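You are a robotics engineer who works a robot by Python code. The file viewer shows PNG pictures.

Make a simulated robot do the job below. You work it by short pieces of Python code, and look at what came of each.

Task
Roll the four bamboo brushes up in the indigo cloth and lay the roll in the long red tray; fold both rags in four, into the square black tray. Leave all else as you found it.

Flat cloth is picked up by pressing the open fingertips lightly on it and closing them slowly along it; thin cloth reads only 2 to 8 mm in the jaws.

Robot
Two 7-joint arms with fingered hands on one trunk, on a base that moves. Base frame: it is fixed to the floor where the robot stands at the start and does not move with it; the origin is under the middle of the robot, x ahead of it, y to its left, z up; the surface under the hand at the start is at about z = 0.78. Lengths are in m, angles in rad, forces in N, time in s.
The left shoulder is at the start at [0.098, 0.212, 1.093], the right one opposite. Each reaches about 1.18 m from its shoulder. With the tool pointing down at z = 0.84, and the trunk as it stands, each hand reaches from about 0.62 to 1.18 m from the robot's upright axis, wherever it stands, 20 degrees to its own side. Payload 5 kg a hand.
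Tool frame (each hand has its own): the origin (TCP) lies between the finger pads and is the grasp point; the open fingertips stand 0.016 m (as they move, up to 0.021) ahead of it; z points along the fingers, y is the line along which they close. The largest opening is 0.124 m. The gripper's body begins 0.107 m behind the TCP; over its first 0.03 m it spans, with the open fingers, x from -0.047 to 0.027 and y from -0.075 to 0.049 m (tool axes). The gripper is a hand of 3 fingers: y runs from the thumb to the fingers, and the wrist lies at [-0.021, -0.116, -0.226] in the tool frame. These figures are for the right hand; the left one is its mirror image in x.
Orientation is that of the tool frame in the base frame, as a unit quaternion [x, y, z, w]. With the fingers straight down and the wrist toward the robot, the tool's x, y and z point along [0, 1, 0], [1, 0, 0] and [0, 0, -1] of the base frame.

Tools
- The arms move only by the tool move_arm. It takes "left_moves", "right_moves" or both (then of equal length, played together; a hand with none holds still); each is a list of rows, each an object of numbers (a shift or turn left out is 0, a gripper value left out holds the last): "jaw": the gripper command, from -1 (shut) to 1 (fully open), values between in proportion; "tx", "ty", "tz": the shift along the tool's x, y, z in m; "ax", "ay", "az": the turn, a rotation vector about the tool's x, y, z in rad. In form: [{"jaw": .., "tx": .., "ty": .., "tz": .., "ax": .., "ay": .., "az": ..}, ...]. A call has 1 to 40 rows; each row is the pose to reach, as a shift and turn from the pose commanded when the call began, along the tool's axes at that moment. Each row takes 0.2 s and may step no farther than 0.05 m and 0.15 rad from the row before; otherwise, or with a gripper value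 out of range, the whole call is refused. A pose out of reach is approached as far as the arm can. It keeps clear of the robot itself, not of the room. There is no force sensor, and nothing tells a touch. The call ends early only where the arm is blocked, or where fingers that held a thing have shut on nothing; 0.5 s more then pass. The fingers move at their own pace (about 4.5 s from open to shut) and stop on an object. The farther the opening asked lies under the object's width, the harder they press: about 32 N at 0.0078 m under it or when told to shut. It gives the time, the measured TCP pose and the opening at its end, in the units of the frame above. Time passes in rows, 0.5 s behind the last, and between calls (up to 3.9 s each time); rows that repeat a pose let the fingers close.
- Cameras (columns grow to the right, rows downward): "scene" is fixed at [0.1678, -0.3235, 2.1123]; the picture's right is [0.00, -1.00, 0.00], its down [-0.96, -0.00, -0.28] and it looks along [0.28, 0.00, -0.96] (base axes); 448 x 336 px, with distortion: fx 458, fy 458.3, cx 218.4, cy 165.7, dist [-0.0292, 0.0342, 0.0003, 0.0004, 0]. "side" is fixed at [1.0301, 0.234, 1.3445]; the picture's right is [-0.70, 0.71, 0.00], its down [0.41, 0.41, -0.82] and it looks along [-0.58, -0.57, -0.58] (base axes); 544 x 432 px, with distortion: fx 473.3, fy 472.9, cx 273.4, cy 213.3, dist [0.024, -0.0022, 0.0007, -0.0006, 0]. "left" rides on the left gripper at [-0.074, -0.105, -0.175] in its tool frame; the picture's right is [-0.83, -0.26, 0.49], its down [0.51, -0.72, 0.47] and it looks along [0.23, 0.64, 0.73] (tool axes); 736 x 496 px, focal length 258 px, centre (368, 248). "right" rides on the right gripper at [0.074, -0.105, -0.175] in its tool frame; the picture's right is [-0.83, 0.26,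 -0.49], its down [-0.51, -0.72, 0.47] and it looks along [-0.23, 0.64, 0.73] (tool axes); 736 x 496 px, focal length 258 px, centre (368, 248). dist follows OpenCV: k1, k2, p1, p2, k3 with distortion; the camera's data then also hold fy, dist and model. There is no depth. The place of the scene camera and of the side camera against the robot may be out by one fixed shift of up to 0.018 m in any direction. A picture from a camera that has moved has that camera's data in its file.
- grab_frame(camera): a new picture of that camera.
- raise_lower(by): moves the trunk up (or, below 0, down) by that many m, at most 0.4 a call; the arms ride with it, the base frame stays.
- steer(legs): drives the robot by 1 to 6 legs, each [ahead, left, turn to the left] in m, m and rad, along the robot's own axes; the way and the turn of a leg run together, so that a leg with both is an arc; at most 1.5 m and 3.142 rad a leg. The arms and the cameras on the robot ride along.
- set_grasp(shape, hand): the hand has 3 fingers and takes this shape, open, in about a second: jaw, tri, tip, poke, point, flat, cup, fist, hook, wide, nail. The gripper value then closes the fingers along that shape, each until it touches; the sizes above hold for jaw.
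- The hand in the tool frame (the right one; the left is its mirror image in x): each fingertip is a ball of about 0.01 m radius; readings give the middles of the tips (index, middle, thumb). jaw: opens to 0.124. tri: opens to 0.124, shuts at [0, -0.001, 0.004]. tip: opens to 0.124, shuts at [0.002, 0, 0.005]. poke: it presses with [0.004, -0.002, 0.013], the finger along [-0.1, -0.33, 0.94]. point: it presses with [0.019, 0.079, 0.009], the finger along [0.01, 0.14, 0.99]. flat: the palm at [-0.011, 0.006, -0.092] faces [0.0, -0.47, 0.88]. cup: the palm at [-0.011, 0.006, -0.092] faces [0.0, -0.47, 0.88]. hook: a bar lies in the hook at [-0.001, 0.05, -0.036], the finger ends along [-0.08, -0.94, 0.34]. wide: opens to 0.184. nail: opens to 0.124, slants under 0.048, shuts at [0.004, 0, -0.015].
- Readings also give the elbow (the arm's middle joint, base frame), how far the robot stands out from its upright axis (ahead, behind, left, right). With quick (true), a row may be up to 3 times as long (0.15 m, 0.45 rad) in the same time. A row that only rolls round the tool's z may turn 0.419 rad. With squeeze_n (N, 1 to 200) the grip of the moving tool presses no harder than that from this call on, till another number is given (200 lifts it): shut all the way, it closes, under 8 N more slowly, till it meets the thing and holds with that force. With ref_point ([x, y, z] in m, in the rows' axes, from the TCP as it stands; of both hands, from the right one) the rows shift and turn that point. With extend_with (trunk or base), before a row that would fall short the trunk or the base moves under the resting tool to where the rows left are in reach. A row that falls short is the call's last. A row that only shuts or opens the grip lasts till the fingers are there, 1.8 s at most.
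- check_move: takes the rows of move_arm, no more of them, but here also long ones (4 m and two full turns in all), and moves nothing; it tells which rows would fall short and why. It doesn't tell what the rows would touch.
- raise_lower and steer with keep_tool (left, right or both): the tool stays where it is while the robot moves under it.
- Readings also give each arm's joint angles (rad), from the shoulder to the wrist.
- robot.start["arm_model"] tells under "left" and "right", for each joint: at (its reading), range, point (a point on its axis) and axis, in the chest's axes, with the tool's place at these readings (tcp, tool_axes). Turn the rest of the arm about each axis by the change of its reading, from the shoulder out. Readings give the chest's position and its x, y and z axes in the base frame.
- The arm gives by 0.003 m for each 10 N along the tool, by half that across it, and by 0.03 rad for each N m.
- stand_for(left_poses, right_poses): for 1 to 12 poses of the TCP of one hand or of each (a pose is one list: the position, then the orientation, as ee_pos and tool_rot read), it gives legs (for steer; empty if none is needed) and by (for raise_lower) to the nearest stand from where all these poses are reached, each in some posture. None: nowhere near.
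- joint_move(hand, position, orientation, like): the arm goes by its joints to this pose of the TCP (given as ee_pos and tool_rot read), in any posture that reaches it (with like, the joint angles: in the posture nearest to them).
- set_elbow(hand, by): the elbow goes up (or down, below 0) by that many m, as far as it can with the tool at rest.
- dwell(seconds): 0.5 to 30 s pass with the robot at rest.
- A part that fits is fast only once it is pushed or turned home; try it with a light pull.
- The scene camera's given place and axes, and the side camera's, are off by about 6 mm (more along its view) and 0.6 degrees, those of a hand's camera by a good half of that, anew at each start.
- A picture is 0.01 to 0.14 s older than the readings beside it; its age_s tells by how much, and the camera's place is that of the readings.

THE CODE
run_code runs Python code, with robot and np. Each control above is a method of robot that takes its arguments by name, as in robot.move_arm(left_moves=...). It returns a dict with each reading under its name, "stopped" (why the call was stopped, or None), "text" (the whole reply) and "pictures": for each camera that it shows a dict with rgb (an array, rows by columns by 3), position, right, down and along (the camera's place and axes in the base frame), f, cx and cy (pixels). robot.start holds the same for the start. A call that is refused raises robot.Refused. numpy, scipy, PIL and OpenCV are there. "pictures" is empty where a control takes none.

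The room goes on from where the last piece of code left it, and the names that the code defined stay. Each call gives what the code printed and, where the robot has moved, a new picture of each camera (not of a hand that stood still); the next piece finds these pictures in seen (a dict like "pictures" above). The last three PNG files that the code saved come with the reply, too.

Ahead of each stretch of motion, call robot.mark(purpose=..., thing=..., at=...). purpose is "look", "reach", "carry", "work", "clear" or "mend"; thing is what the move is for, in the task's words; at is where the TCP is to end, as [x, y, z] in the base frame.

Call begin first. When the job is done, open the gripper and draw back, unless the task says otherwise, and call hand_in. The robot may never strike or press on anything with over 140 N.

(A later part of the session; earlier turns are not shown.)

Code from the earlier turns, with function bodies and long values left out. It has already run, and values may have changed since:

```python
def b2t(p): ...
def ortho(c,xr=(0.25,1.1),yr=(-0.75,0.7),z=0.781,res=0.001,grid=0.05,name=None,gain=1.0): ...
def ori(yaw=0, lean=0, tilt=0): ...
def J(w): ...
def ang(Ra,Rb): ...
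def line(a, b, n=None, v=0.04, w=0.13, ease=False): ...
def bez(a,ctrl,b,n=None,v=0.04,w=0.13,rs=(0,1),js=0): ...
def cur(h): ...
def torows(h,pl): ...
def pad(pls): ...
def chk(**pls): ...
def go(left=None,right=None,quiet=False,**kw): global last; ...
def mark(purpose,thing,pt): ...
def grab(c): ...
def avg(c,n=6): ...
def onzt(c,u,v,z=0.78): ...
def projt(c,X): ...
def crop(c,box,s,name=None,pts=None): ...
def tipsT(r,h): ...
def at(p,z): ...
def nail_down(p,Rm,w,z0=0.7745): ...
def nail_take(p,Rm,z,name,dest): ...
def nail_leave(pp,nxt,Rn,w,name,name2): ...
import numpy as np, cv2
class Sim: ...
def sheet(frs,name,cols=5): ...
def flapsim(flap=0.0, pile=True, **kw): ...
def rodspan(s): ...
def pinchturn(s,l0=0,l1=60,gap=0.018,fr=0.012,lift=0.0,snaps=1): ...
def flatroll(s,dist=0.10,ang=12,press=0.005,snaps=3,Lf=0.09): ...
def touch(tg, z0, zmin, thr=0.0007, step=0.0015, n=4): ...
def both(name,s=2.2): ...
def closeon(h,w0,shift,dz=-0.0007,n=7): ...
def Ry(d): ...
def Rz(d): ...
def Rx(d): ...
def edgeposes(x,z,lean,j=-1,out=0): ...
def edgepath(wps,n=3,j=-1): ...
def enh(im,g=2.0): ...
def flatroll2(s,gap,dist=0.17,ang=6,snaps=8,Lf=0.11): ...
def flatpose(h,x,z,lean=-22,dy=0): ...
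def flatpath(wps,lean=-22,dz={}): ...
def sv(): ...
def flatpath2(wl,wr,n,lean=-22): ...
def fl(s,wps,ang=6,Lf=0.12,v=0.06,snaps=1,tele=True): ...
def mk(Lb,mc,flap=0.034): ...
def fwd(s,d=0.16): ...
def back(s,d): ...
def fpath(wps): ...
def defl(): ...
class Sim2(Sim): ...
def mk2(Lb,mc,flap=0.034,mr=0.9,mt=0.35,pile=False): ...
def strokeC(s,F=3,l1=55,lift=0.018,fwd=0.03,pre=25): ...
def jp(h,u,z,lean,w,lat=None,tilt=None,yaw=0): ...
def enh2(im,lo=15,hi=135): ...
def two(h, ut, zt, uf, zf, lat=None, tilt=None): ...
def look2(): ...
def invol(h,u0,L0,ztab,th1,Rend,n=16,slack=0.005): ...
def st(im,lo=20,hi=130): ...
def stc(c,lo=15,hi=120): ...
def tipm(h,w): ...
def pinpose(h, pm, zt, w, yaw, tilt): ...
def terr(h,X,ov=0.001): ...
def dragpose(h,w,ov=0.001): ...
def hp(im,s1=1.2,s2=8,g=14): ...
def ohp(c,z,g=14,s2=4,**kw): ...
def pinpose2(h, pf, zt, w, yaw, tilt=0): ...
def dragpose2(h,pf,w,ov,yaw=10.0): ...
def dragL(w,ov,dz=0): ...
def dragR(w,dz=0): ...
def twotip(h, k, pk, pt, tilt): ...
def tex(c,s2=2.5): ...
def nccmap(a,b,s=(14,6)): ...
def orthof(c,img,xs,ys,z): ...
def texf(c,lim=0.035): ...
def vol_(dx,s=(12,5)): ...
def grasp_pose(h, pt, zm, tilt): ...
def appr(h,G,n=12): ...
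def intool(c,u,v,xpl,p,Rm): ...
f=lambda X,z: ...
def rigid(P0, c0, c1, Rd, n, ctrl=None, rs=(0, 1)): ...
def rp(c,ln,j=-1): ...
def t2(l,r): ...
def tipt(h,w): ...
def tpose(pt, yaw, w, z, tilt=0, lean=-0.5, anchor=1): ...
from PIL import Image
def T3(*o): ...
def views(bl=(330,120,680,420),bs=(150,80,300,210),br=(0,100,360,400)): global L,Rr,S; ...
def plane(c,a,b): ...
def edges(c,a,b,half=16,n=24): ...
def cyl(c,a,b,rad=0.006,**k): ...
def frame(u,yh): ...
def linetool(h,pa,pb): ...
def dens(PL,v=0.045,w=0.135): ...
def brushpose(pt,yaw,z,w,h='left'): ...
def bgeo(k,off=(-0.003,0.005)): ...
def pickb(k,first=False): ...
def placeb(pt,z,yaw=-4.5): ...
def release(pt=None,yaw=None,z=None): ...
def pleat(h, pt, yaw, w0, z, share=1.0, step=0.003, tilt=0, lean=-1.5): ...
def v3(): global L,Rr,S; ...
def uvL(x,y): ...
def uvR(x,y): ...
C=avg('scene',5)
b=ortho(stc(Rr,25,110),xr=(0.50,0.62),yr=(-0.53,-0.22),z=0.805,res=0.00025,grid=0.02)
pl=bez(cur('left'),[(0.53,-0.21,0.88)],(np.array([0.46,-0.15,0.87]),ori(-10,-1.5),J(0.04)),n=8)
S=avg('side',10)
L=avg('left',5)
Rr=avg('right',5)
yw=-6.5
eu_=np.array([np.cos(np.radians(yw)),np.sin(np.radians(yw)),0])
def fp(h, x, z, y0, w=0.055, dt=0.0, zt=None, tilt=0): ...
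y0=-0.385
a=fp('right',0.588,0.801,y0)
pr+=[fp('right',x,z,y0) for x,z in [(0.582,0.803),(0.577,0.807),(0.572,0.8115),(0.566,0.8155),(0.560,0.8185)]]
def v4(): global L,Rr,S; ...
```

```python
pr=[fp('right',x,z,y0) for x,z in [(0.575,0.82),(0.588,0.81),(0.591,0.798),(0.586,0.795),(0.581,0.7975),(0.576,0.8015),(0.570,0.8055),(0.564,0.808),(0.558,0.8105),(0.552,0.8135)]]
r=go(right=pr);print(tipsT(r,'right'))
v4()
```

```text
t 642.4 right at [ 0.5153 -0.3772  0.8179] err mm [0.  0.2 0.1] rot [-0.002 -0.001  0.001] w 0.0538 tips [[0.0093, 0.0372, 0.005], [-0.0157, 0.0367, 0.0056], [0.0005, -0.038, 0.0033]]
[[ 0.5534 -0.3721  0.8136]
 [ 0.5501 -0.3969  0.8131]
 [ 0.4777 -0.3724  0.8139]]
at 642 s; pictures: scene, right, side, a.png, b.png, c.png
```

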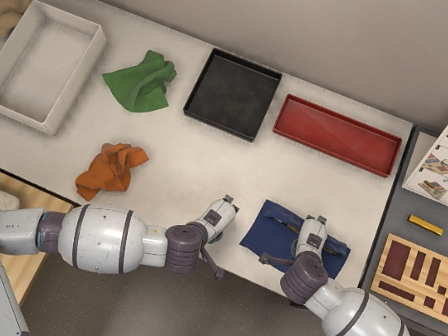

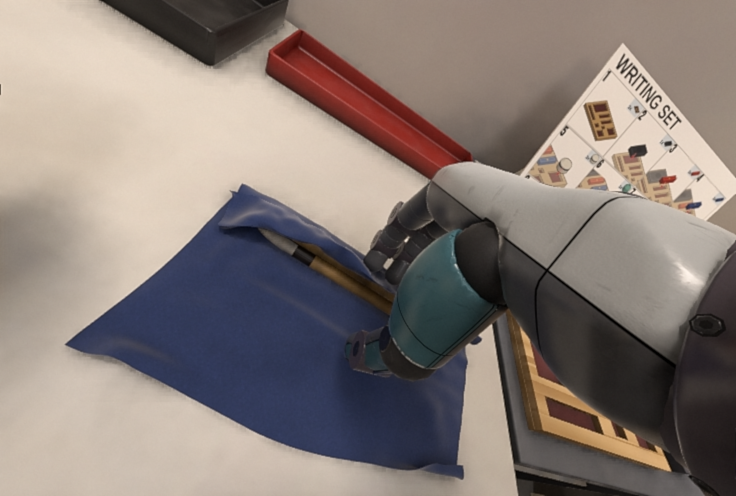

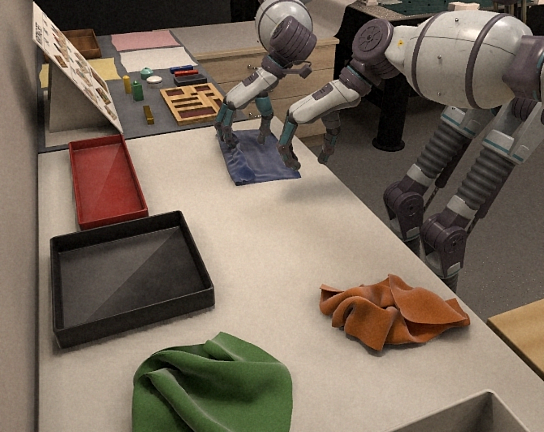

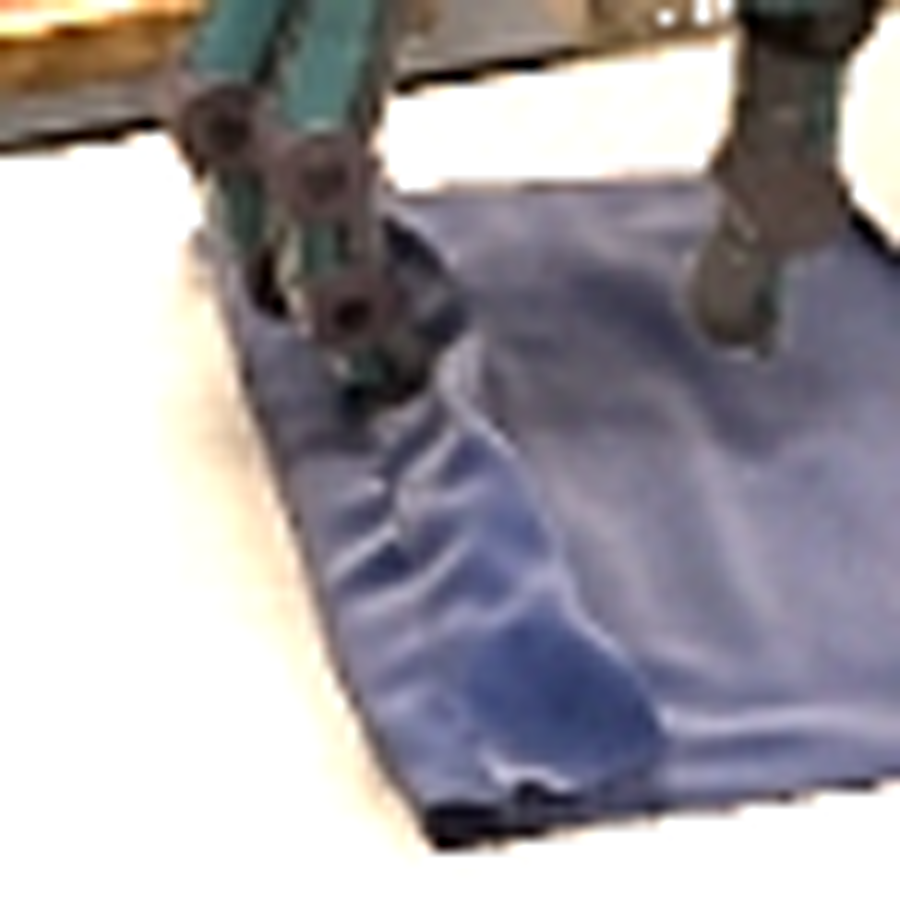

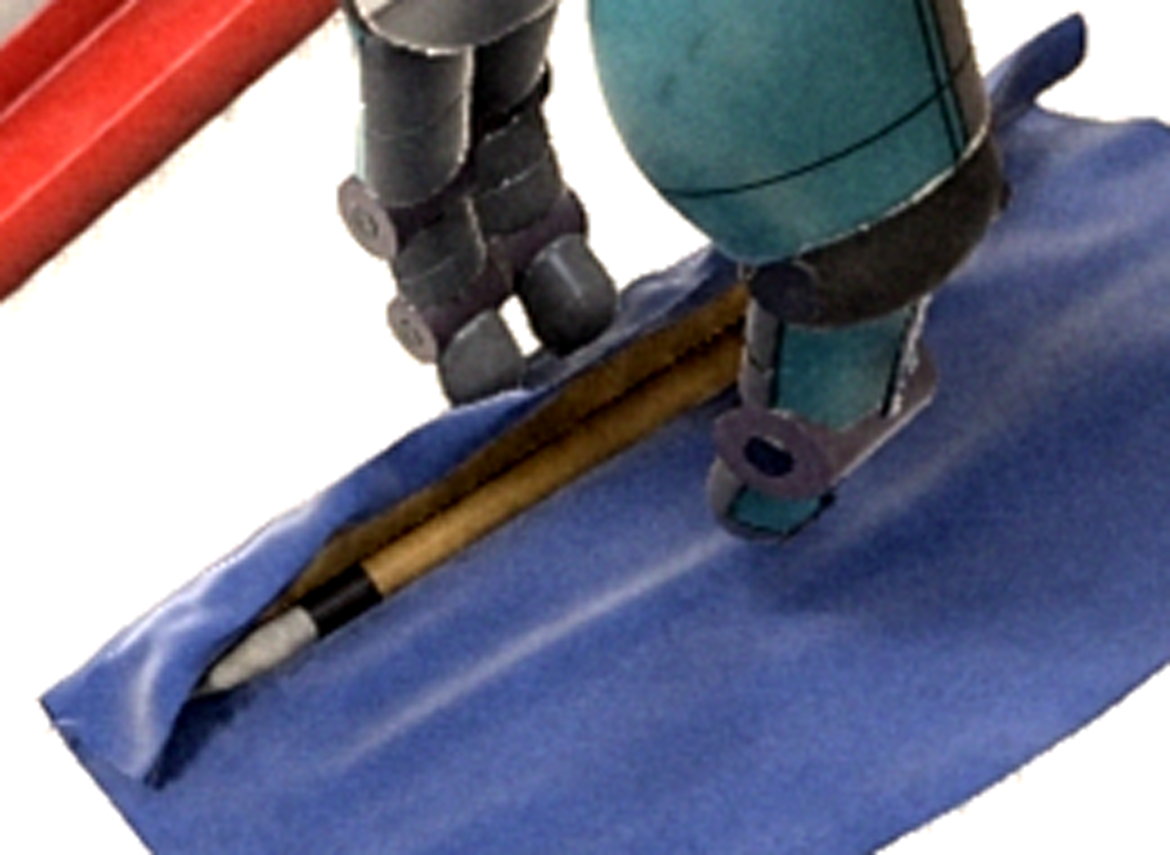

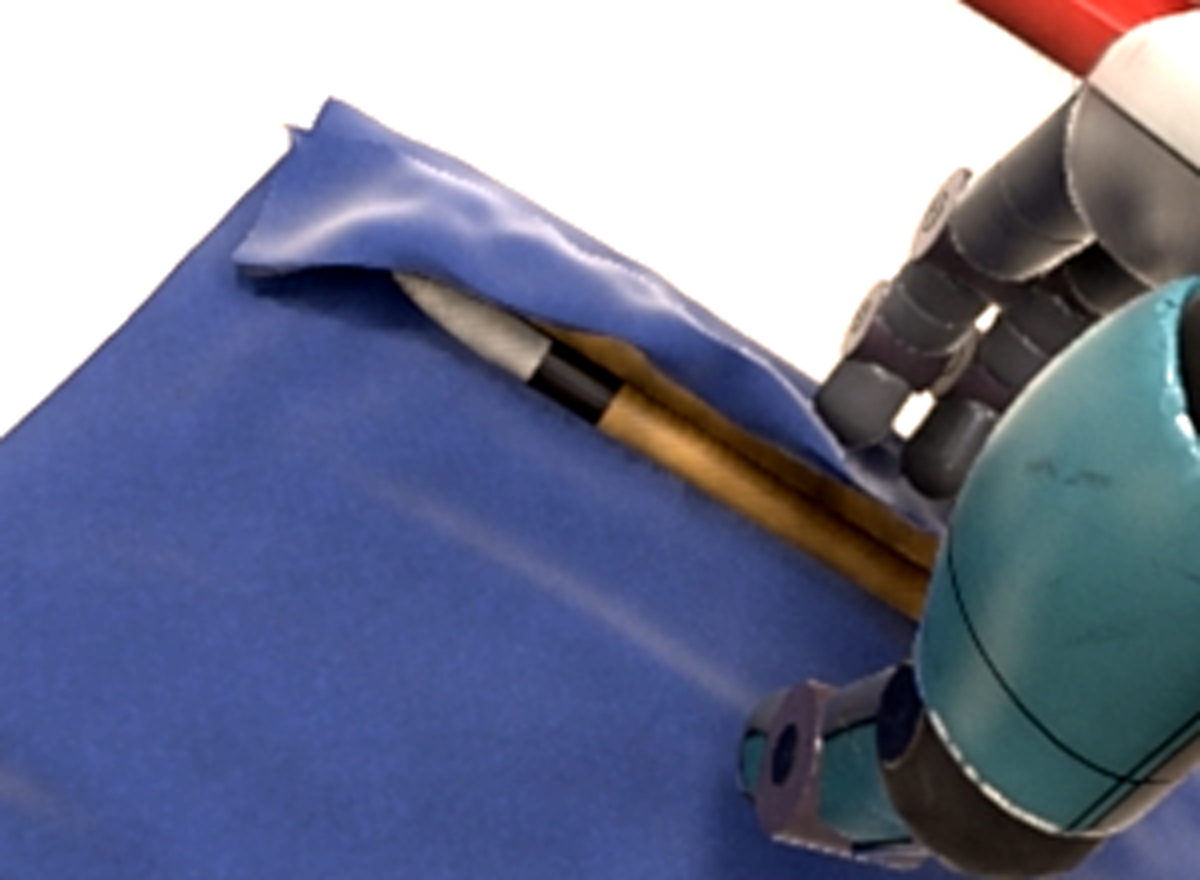

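```python
def uvL(x,y): return (400+x/4.5-.5,50+y/4.5-.5)
def uvR(x,y): return (160+x/4-.5,160+y/4-.5)
def uvS(x,y): return (200+x/12-.5,115+y/12-.5)
print('C tip',T3((L,*uvL(192,693)),(Rr,*uvR(392,272))))
print('C ferrule',T3((L,*uvL(372,580)),(Rr,*uvR(612,403))))
print('apex L',T3((L,*uvL(148,782)),(Rr,*uvR(236,265))),T3((S,*uvS(660,765)),(Rr,*uvR(236,265))))
print('fold L',T3((L,*uvL(40,700)),(Rr,*uvR(332,97))),T3((S,*uvS(425,815)),(Rr,*uvR(332,97))))
print('hem corner',T3((L,*uvL(48,730)),(Rr,*uvR(288,125))),T3((S,*uvS(520,785)),(Rr,*uvR(288,125))))
print('C butt',onzt(L,*uvL(1000,190),0.79))
for z in (0.788,0.797):
    a=ortho(stc(L,15,150),xr=(0.50,0.60),yr=(-0.53,-0.22),z=z+0.003,res=0.00025,grid=0.01)
    b=ortho(stc(Rr,15,150),xr=(0.50,0.60),yr=(-0.53,-0.22),z=z,res=0.00025,grid=0.01)
    Image.fromarray(np.vstack([a,b])).save('/tmp/o%d.png'%int(z*1000))
```

```text
C tip (array([ 0.5499, -0.2707,  0.7994]), [0.0017, 0.0017])
C ferrule (array([ 0.5427, -0.3228,  0.7987]), [0.0015, 0.0015])
apex L (array([ 0.5369, -0.2459,  0.7979]), [0.0013, 0.0013]) (array([ 0.5445, -0.2452,  0.7875]), [0.0025, 0.0025])
fold L (array([ 0.5882, -0.2412,  0.7963]), [0.0014, 0.0014]) (array([ 0.5935, -0.2409,  0.7903]), [0.0015, 0.0015])
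hem corner (array([ 0.5769, -0.2371,  0.7952]), [0.0019, 0.0019]) (array([ 0.576 , -0.2382,  0.7948]), [0.001, 0.001])
C butt [ 0.5254 -0.4848  0.79  ]
at 642 s; pictures: o788.png, o797.png
```

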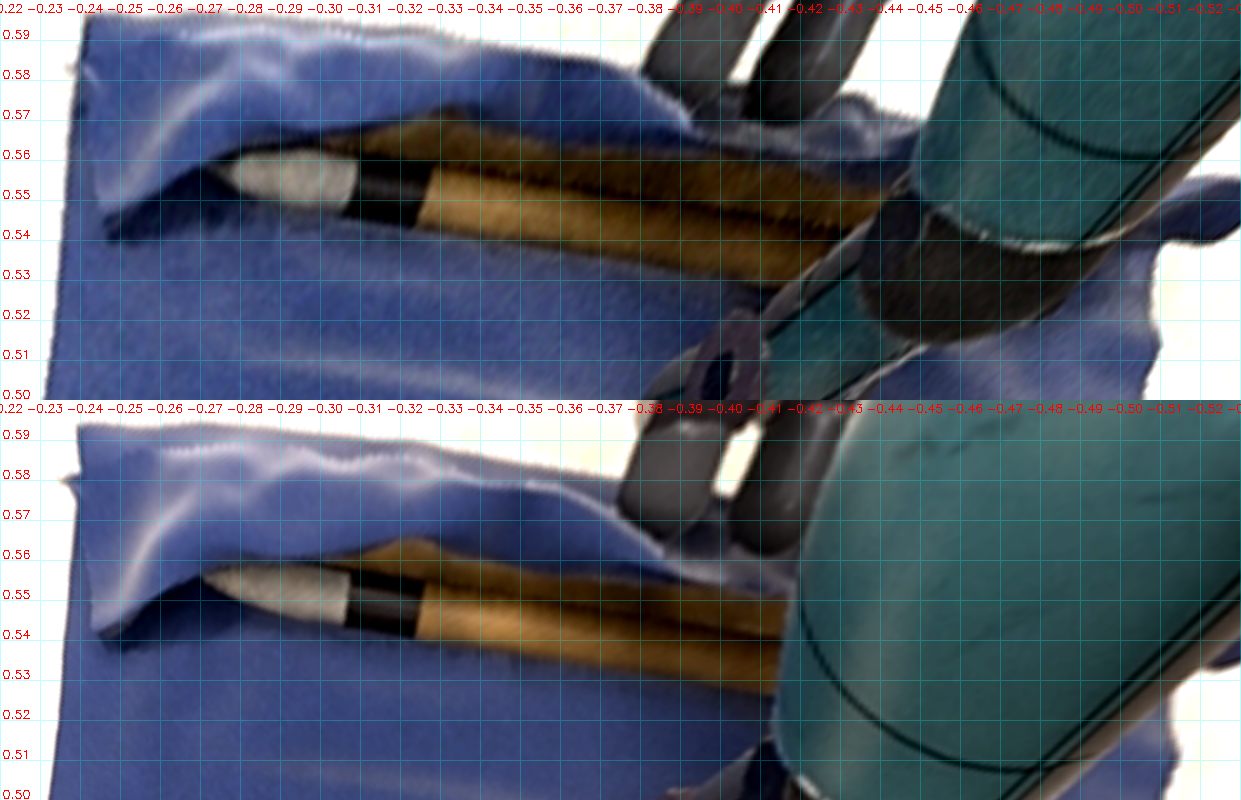

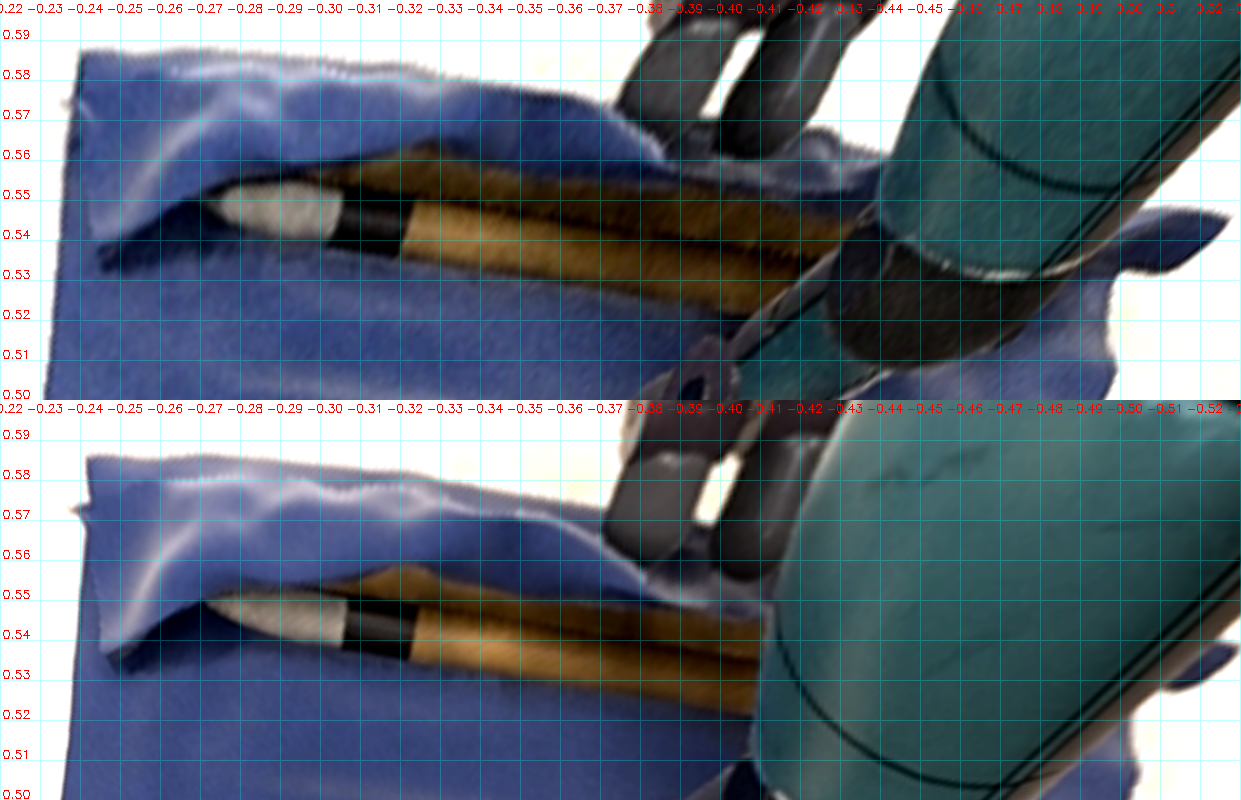

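```python
def ft(h,xf,zf,xt,zt,y0,yaw=-6.5,tilt=0):
    e=np.array([np.cos(np.radians(yaw)),np.sin(np.radians(yaw)),0])
    d=np.hypot(xf-xt,zf-zt);w=d-0.0208
    return pinpose2(h,np.array([0.55,y0,zf])+e*(xf-0.55),zt,w,yaw,tilt)[0],w
seq=[(0.560,0.821,0.492,0.812),(0.570,0.821,0.503,0.808),(0.576,0.817,0.511,0.802),(0.577,0.810,0.515,0.797),(0.575,0.804,0.517,0.7925),(0.573,0.803,0.518,0.791),
     (0.569,0.8035,0.518,0.791),(0.565,0.804,0.518,0.791),(0.561,0.804,0.518,0.791),(0.557,0.804,0.518,0.791),(0.553,0.804,0.518,0.791)]
pr=[ft('right',*s,y0)[0] for s in seq];print([round(ft('right',*s,y0)[1],3) for s in seq])
r=go(**dens({'right':pr}),squeeze_n=15);print(tipsT(r,'right'))
v4()
```

```text
[np.float64(0.048), np.float64(0.047), np.float64(0.046), np.float64(0.043), np.float64(0.038), np.float64(0.035), np.float64(0.032), np.float64(0.028), np.float64(0.024), np.float64(0.02), np.float64(0.017)]
t 645.1 right at [ 0.5343 -0.3794  0.8032] err mm [-0.7  0.3  1.3] rot [ 0.002 -0.001 -0.001] w 0.0198 tips [[0.009, 0.0169, 0.0033], [-0.015, 0.0198, 0.0043], [-0.0001, -0.0125, 0.0017]]
[[ 0.5521 -0.3724  0.8065]
 [ 0.5524 -0.3965  0.8066]
 [ 0.5234 -0.3782  0.7969]]
at 646 s; pictures: scene, right, side, a.png, b.png, c.png
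```

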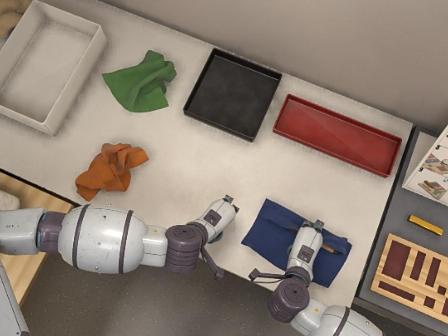

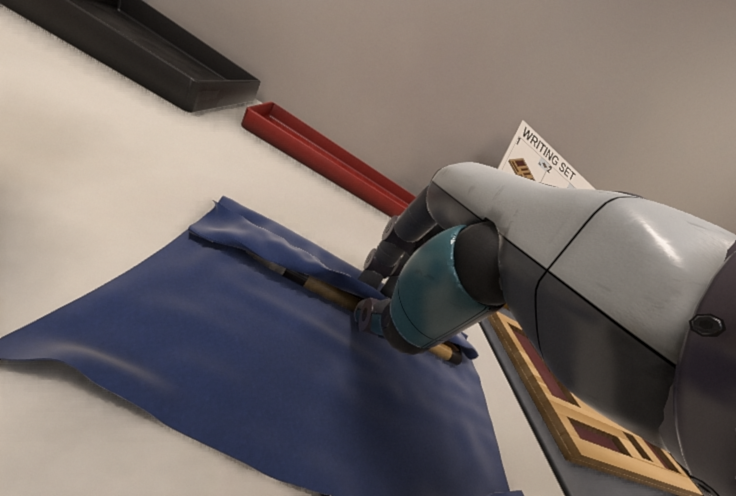

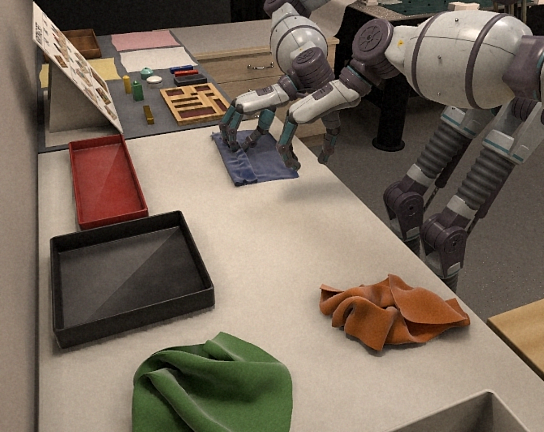

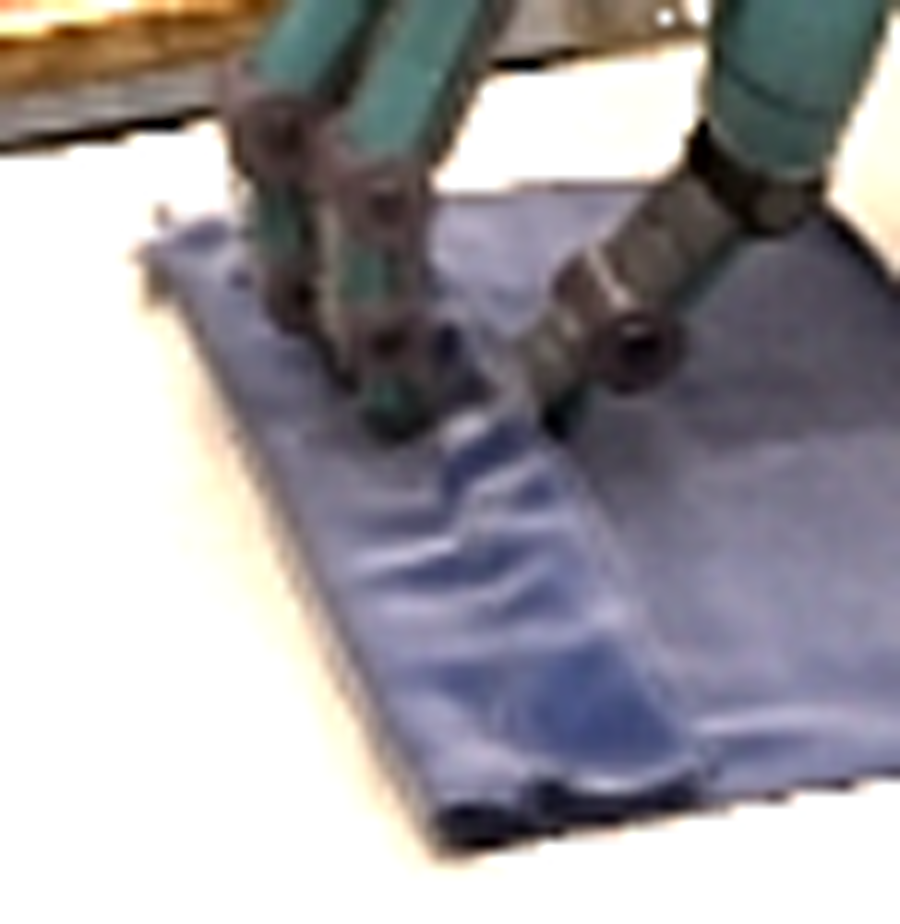

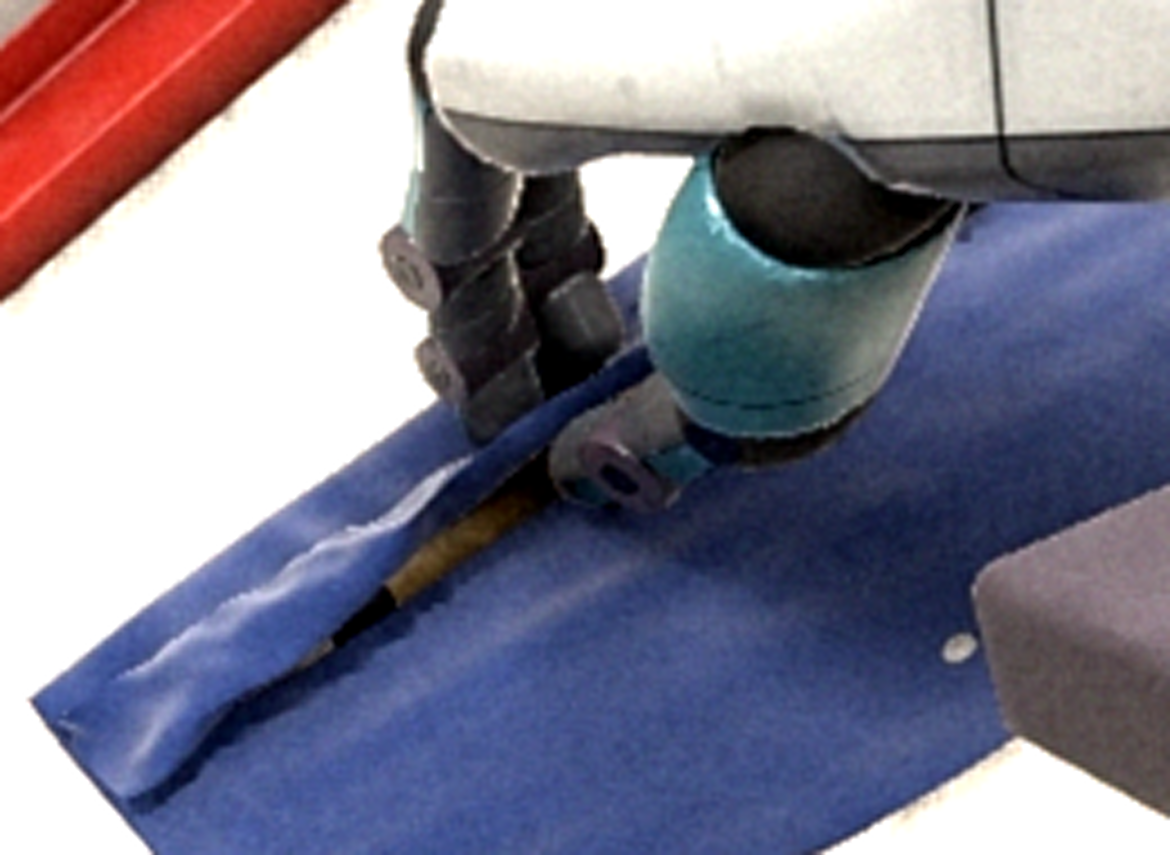

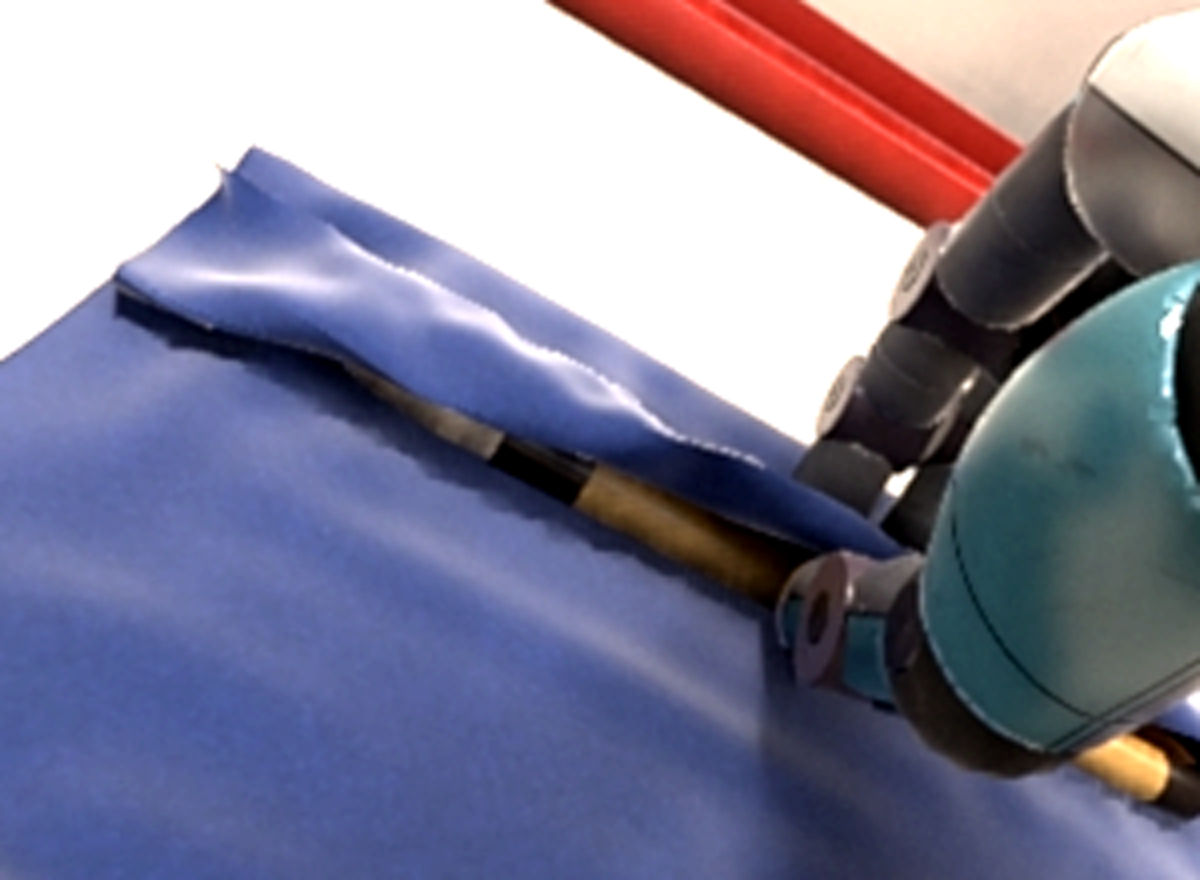

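```python
seq=[(0.551,0.804,0.512,0.794),(0.547,0.804,0.504,0.796),(0.543,0.804,0.498,0.797),(0.539,0.804,0.494,0.797),(0.535,0.804,0.49,0.797),(0.531,0.8035,0.486,0.797),(0.527,0.802,0.482,0.797),(0.523,0.80,0.478,0.797)]
pr=[ft('right',*s,y0)[0] for s in seq]
r=go(**dens({'right':pr}));print(tipsT(r,'right'))
v4()
```

```text
t 648.1 right at [ 0.501  -0.3751  0.8028] err mm [-0.5  0.7 -0.2] rot [ 0.002 -0.001  0.004] w 0.0247 tips [[0.0087, 0.0219, 0.0052], [-0.0164, 0.0211, 0.0051], [0.0003, -0.0232, 0.0037]]
[[ 0.5241 -0.3688  0.7996]
 [ 0.5205 -0.3937  0.7996]
 [ 0.4784 -0.3723  0.797 ]]
at 648 s; pictures: scene, right, side, a.png, b.png, c.png
```

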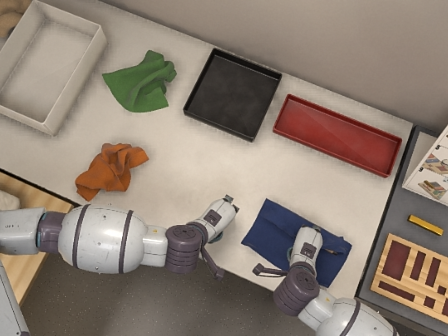

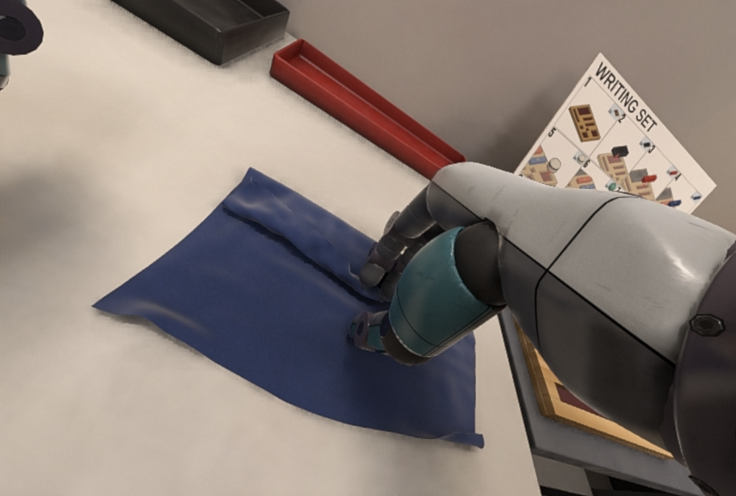

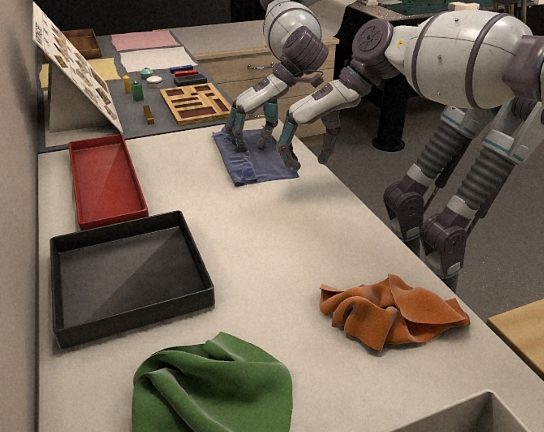

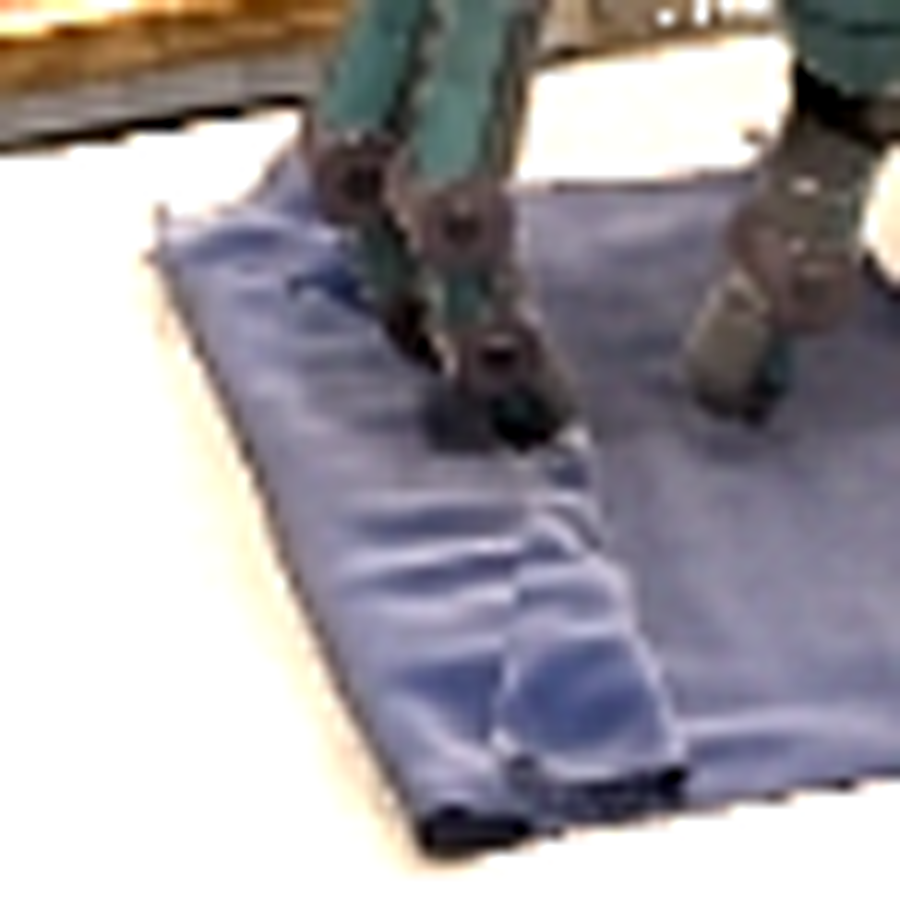

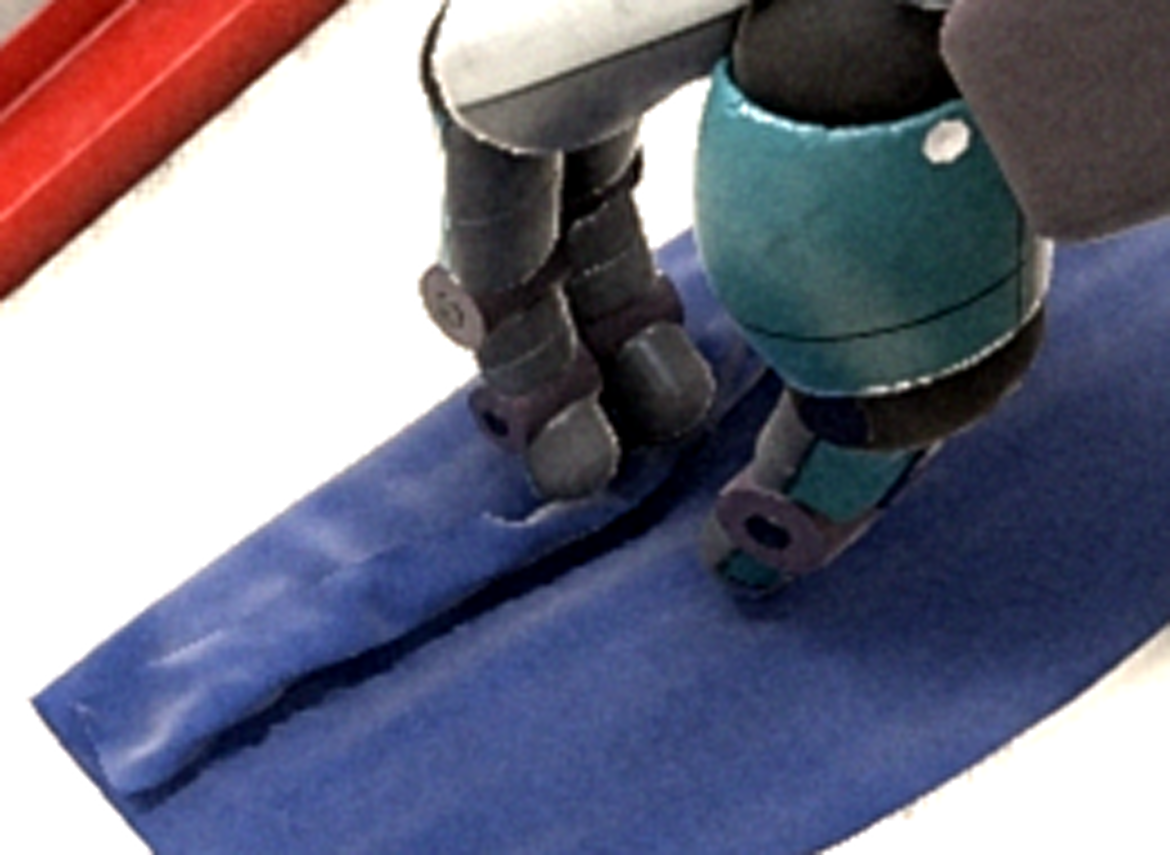

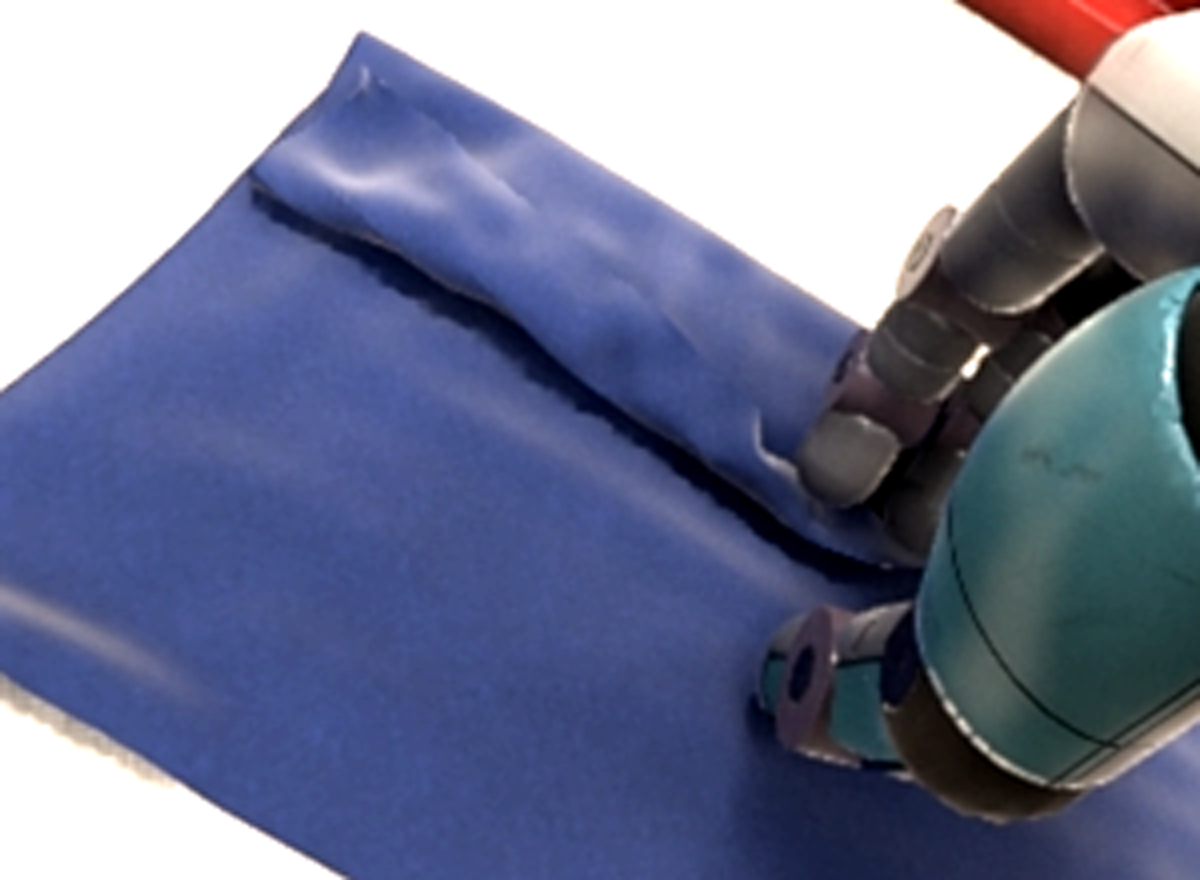

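```python
p,Rm,j=cur('right')
tg=ft('right',0.565,0.835,0.505,0.833,-0.455)[0]
pr=[ft('right',0.519,0.80,0.474,0.799,y0)[0]]
pr+=bez(pr[-1],[pr[-1][0]+[-0.005,0,0.045]],tg,n=8)
r=go(right=pr)
S=avg('side',5);L=avg('left',3);Rr=avg('right',4);C=avg('scene',4)
crop(stc(S,15,150),(200,115,275,192),12,'/tmp/a.png')
a=ortho(stc(Rr,25,120),xr=(0.49,0.62),yr=(-0.53,-0.22),z=0.795,res=0.00025,grid=0.02)
b=ortho(stc(L,25,120),xr=(0.49,0.62),yr=(-0.53,-0.22),z=0.798,res=0.00025,grid=0.02)
Image.fromarray(np.vstack([a,b])).save('/tmp/b.png')
ortho(stc(C,20,130),xr=(0.40,0.62),yr=(-0.53,-0.21),z=0.79,res=0.0003,grid=0.02,name='/tmp/c.png')
```

```text
t 650.3 right at [ 0.5357 -0.4497  0.8382] err mm [-0.2  0.  -0.2] rot [0.002 0.001 0.003] w 0.0386 tips [[0.0078, 0.0291, 0.0049], [-0.0158, 0.0289, 0.0047], [0.001, -0.0295, 0.0048]]
at 650 s; pictures: scene, right, side, a.png, b.png, c.png
```

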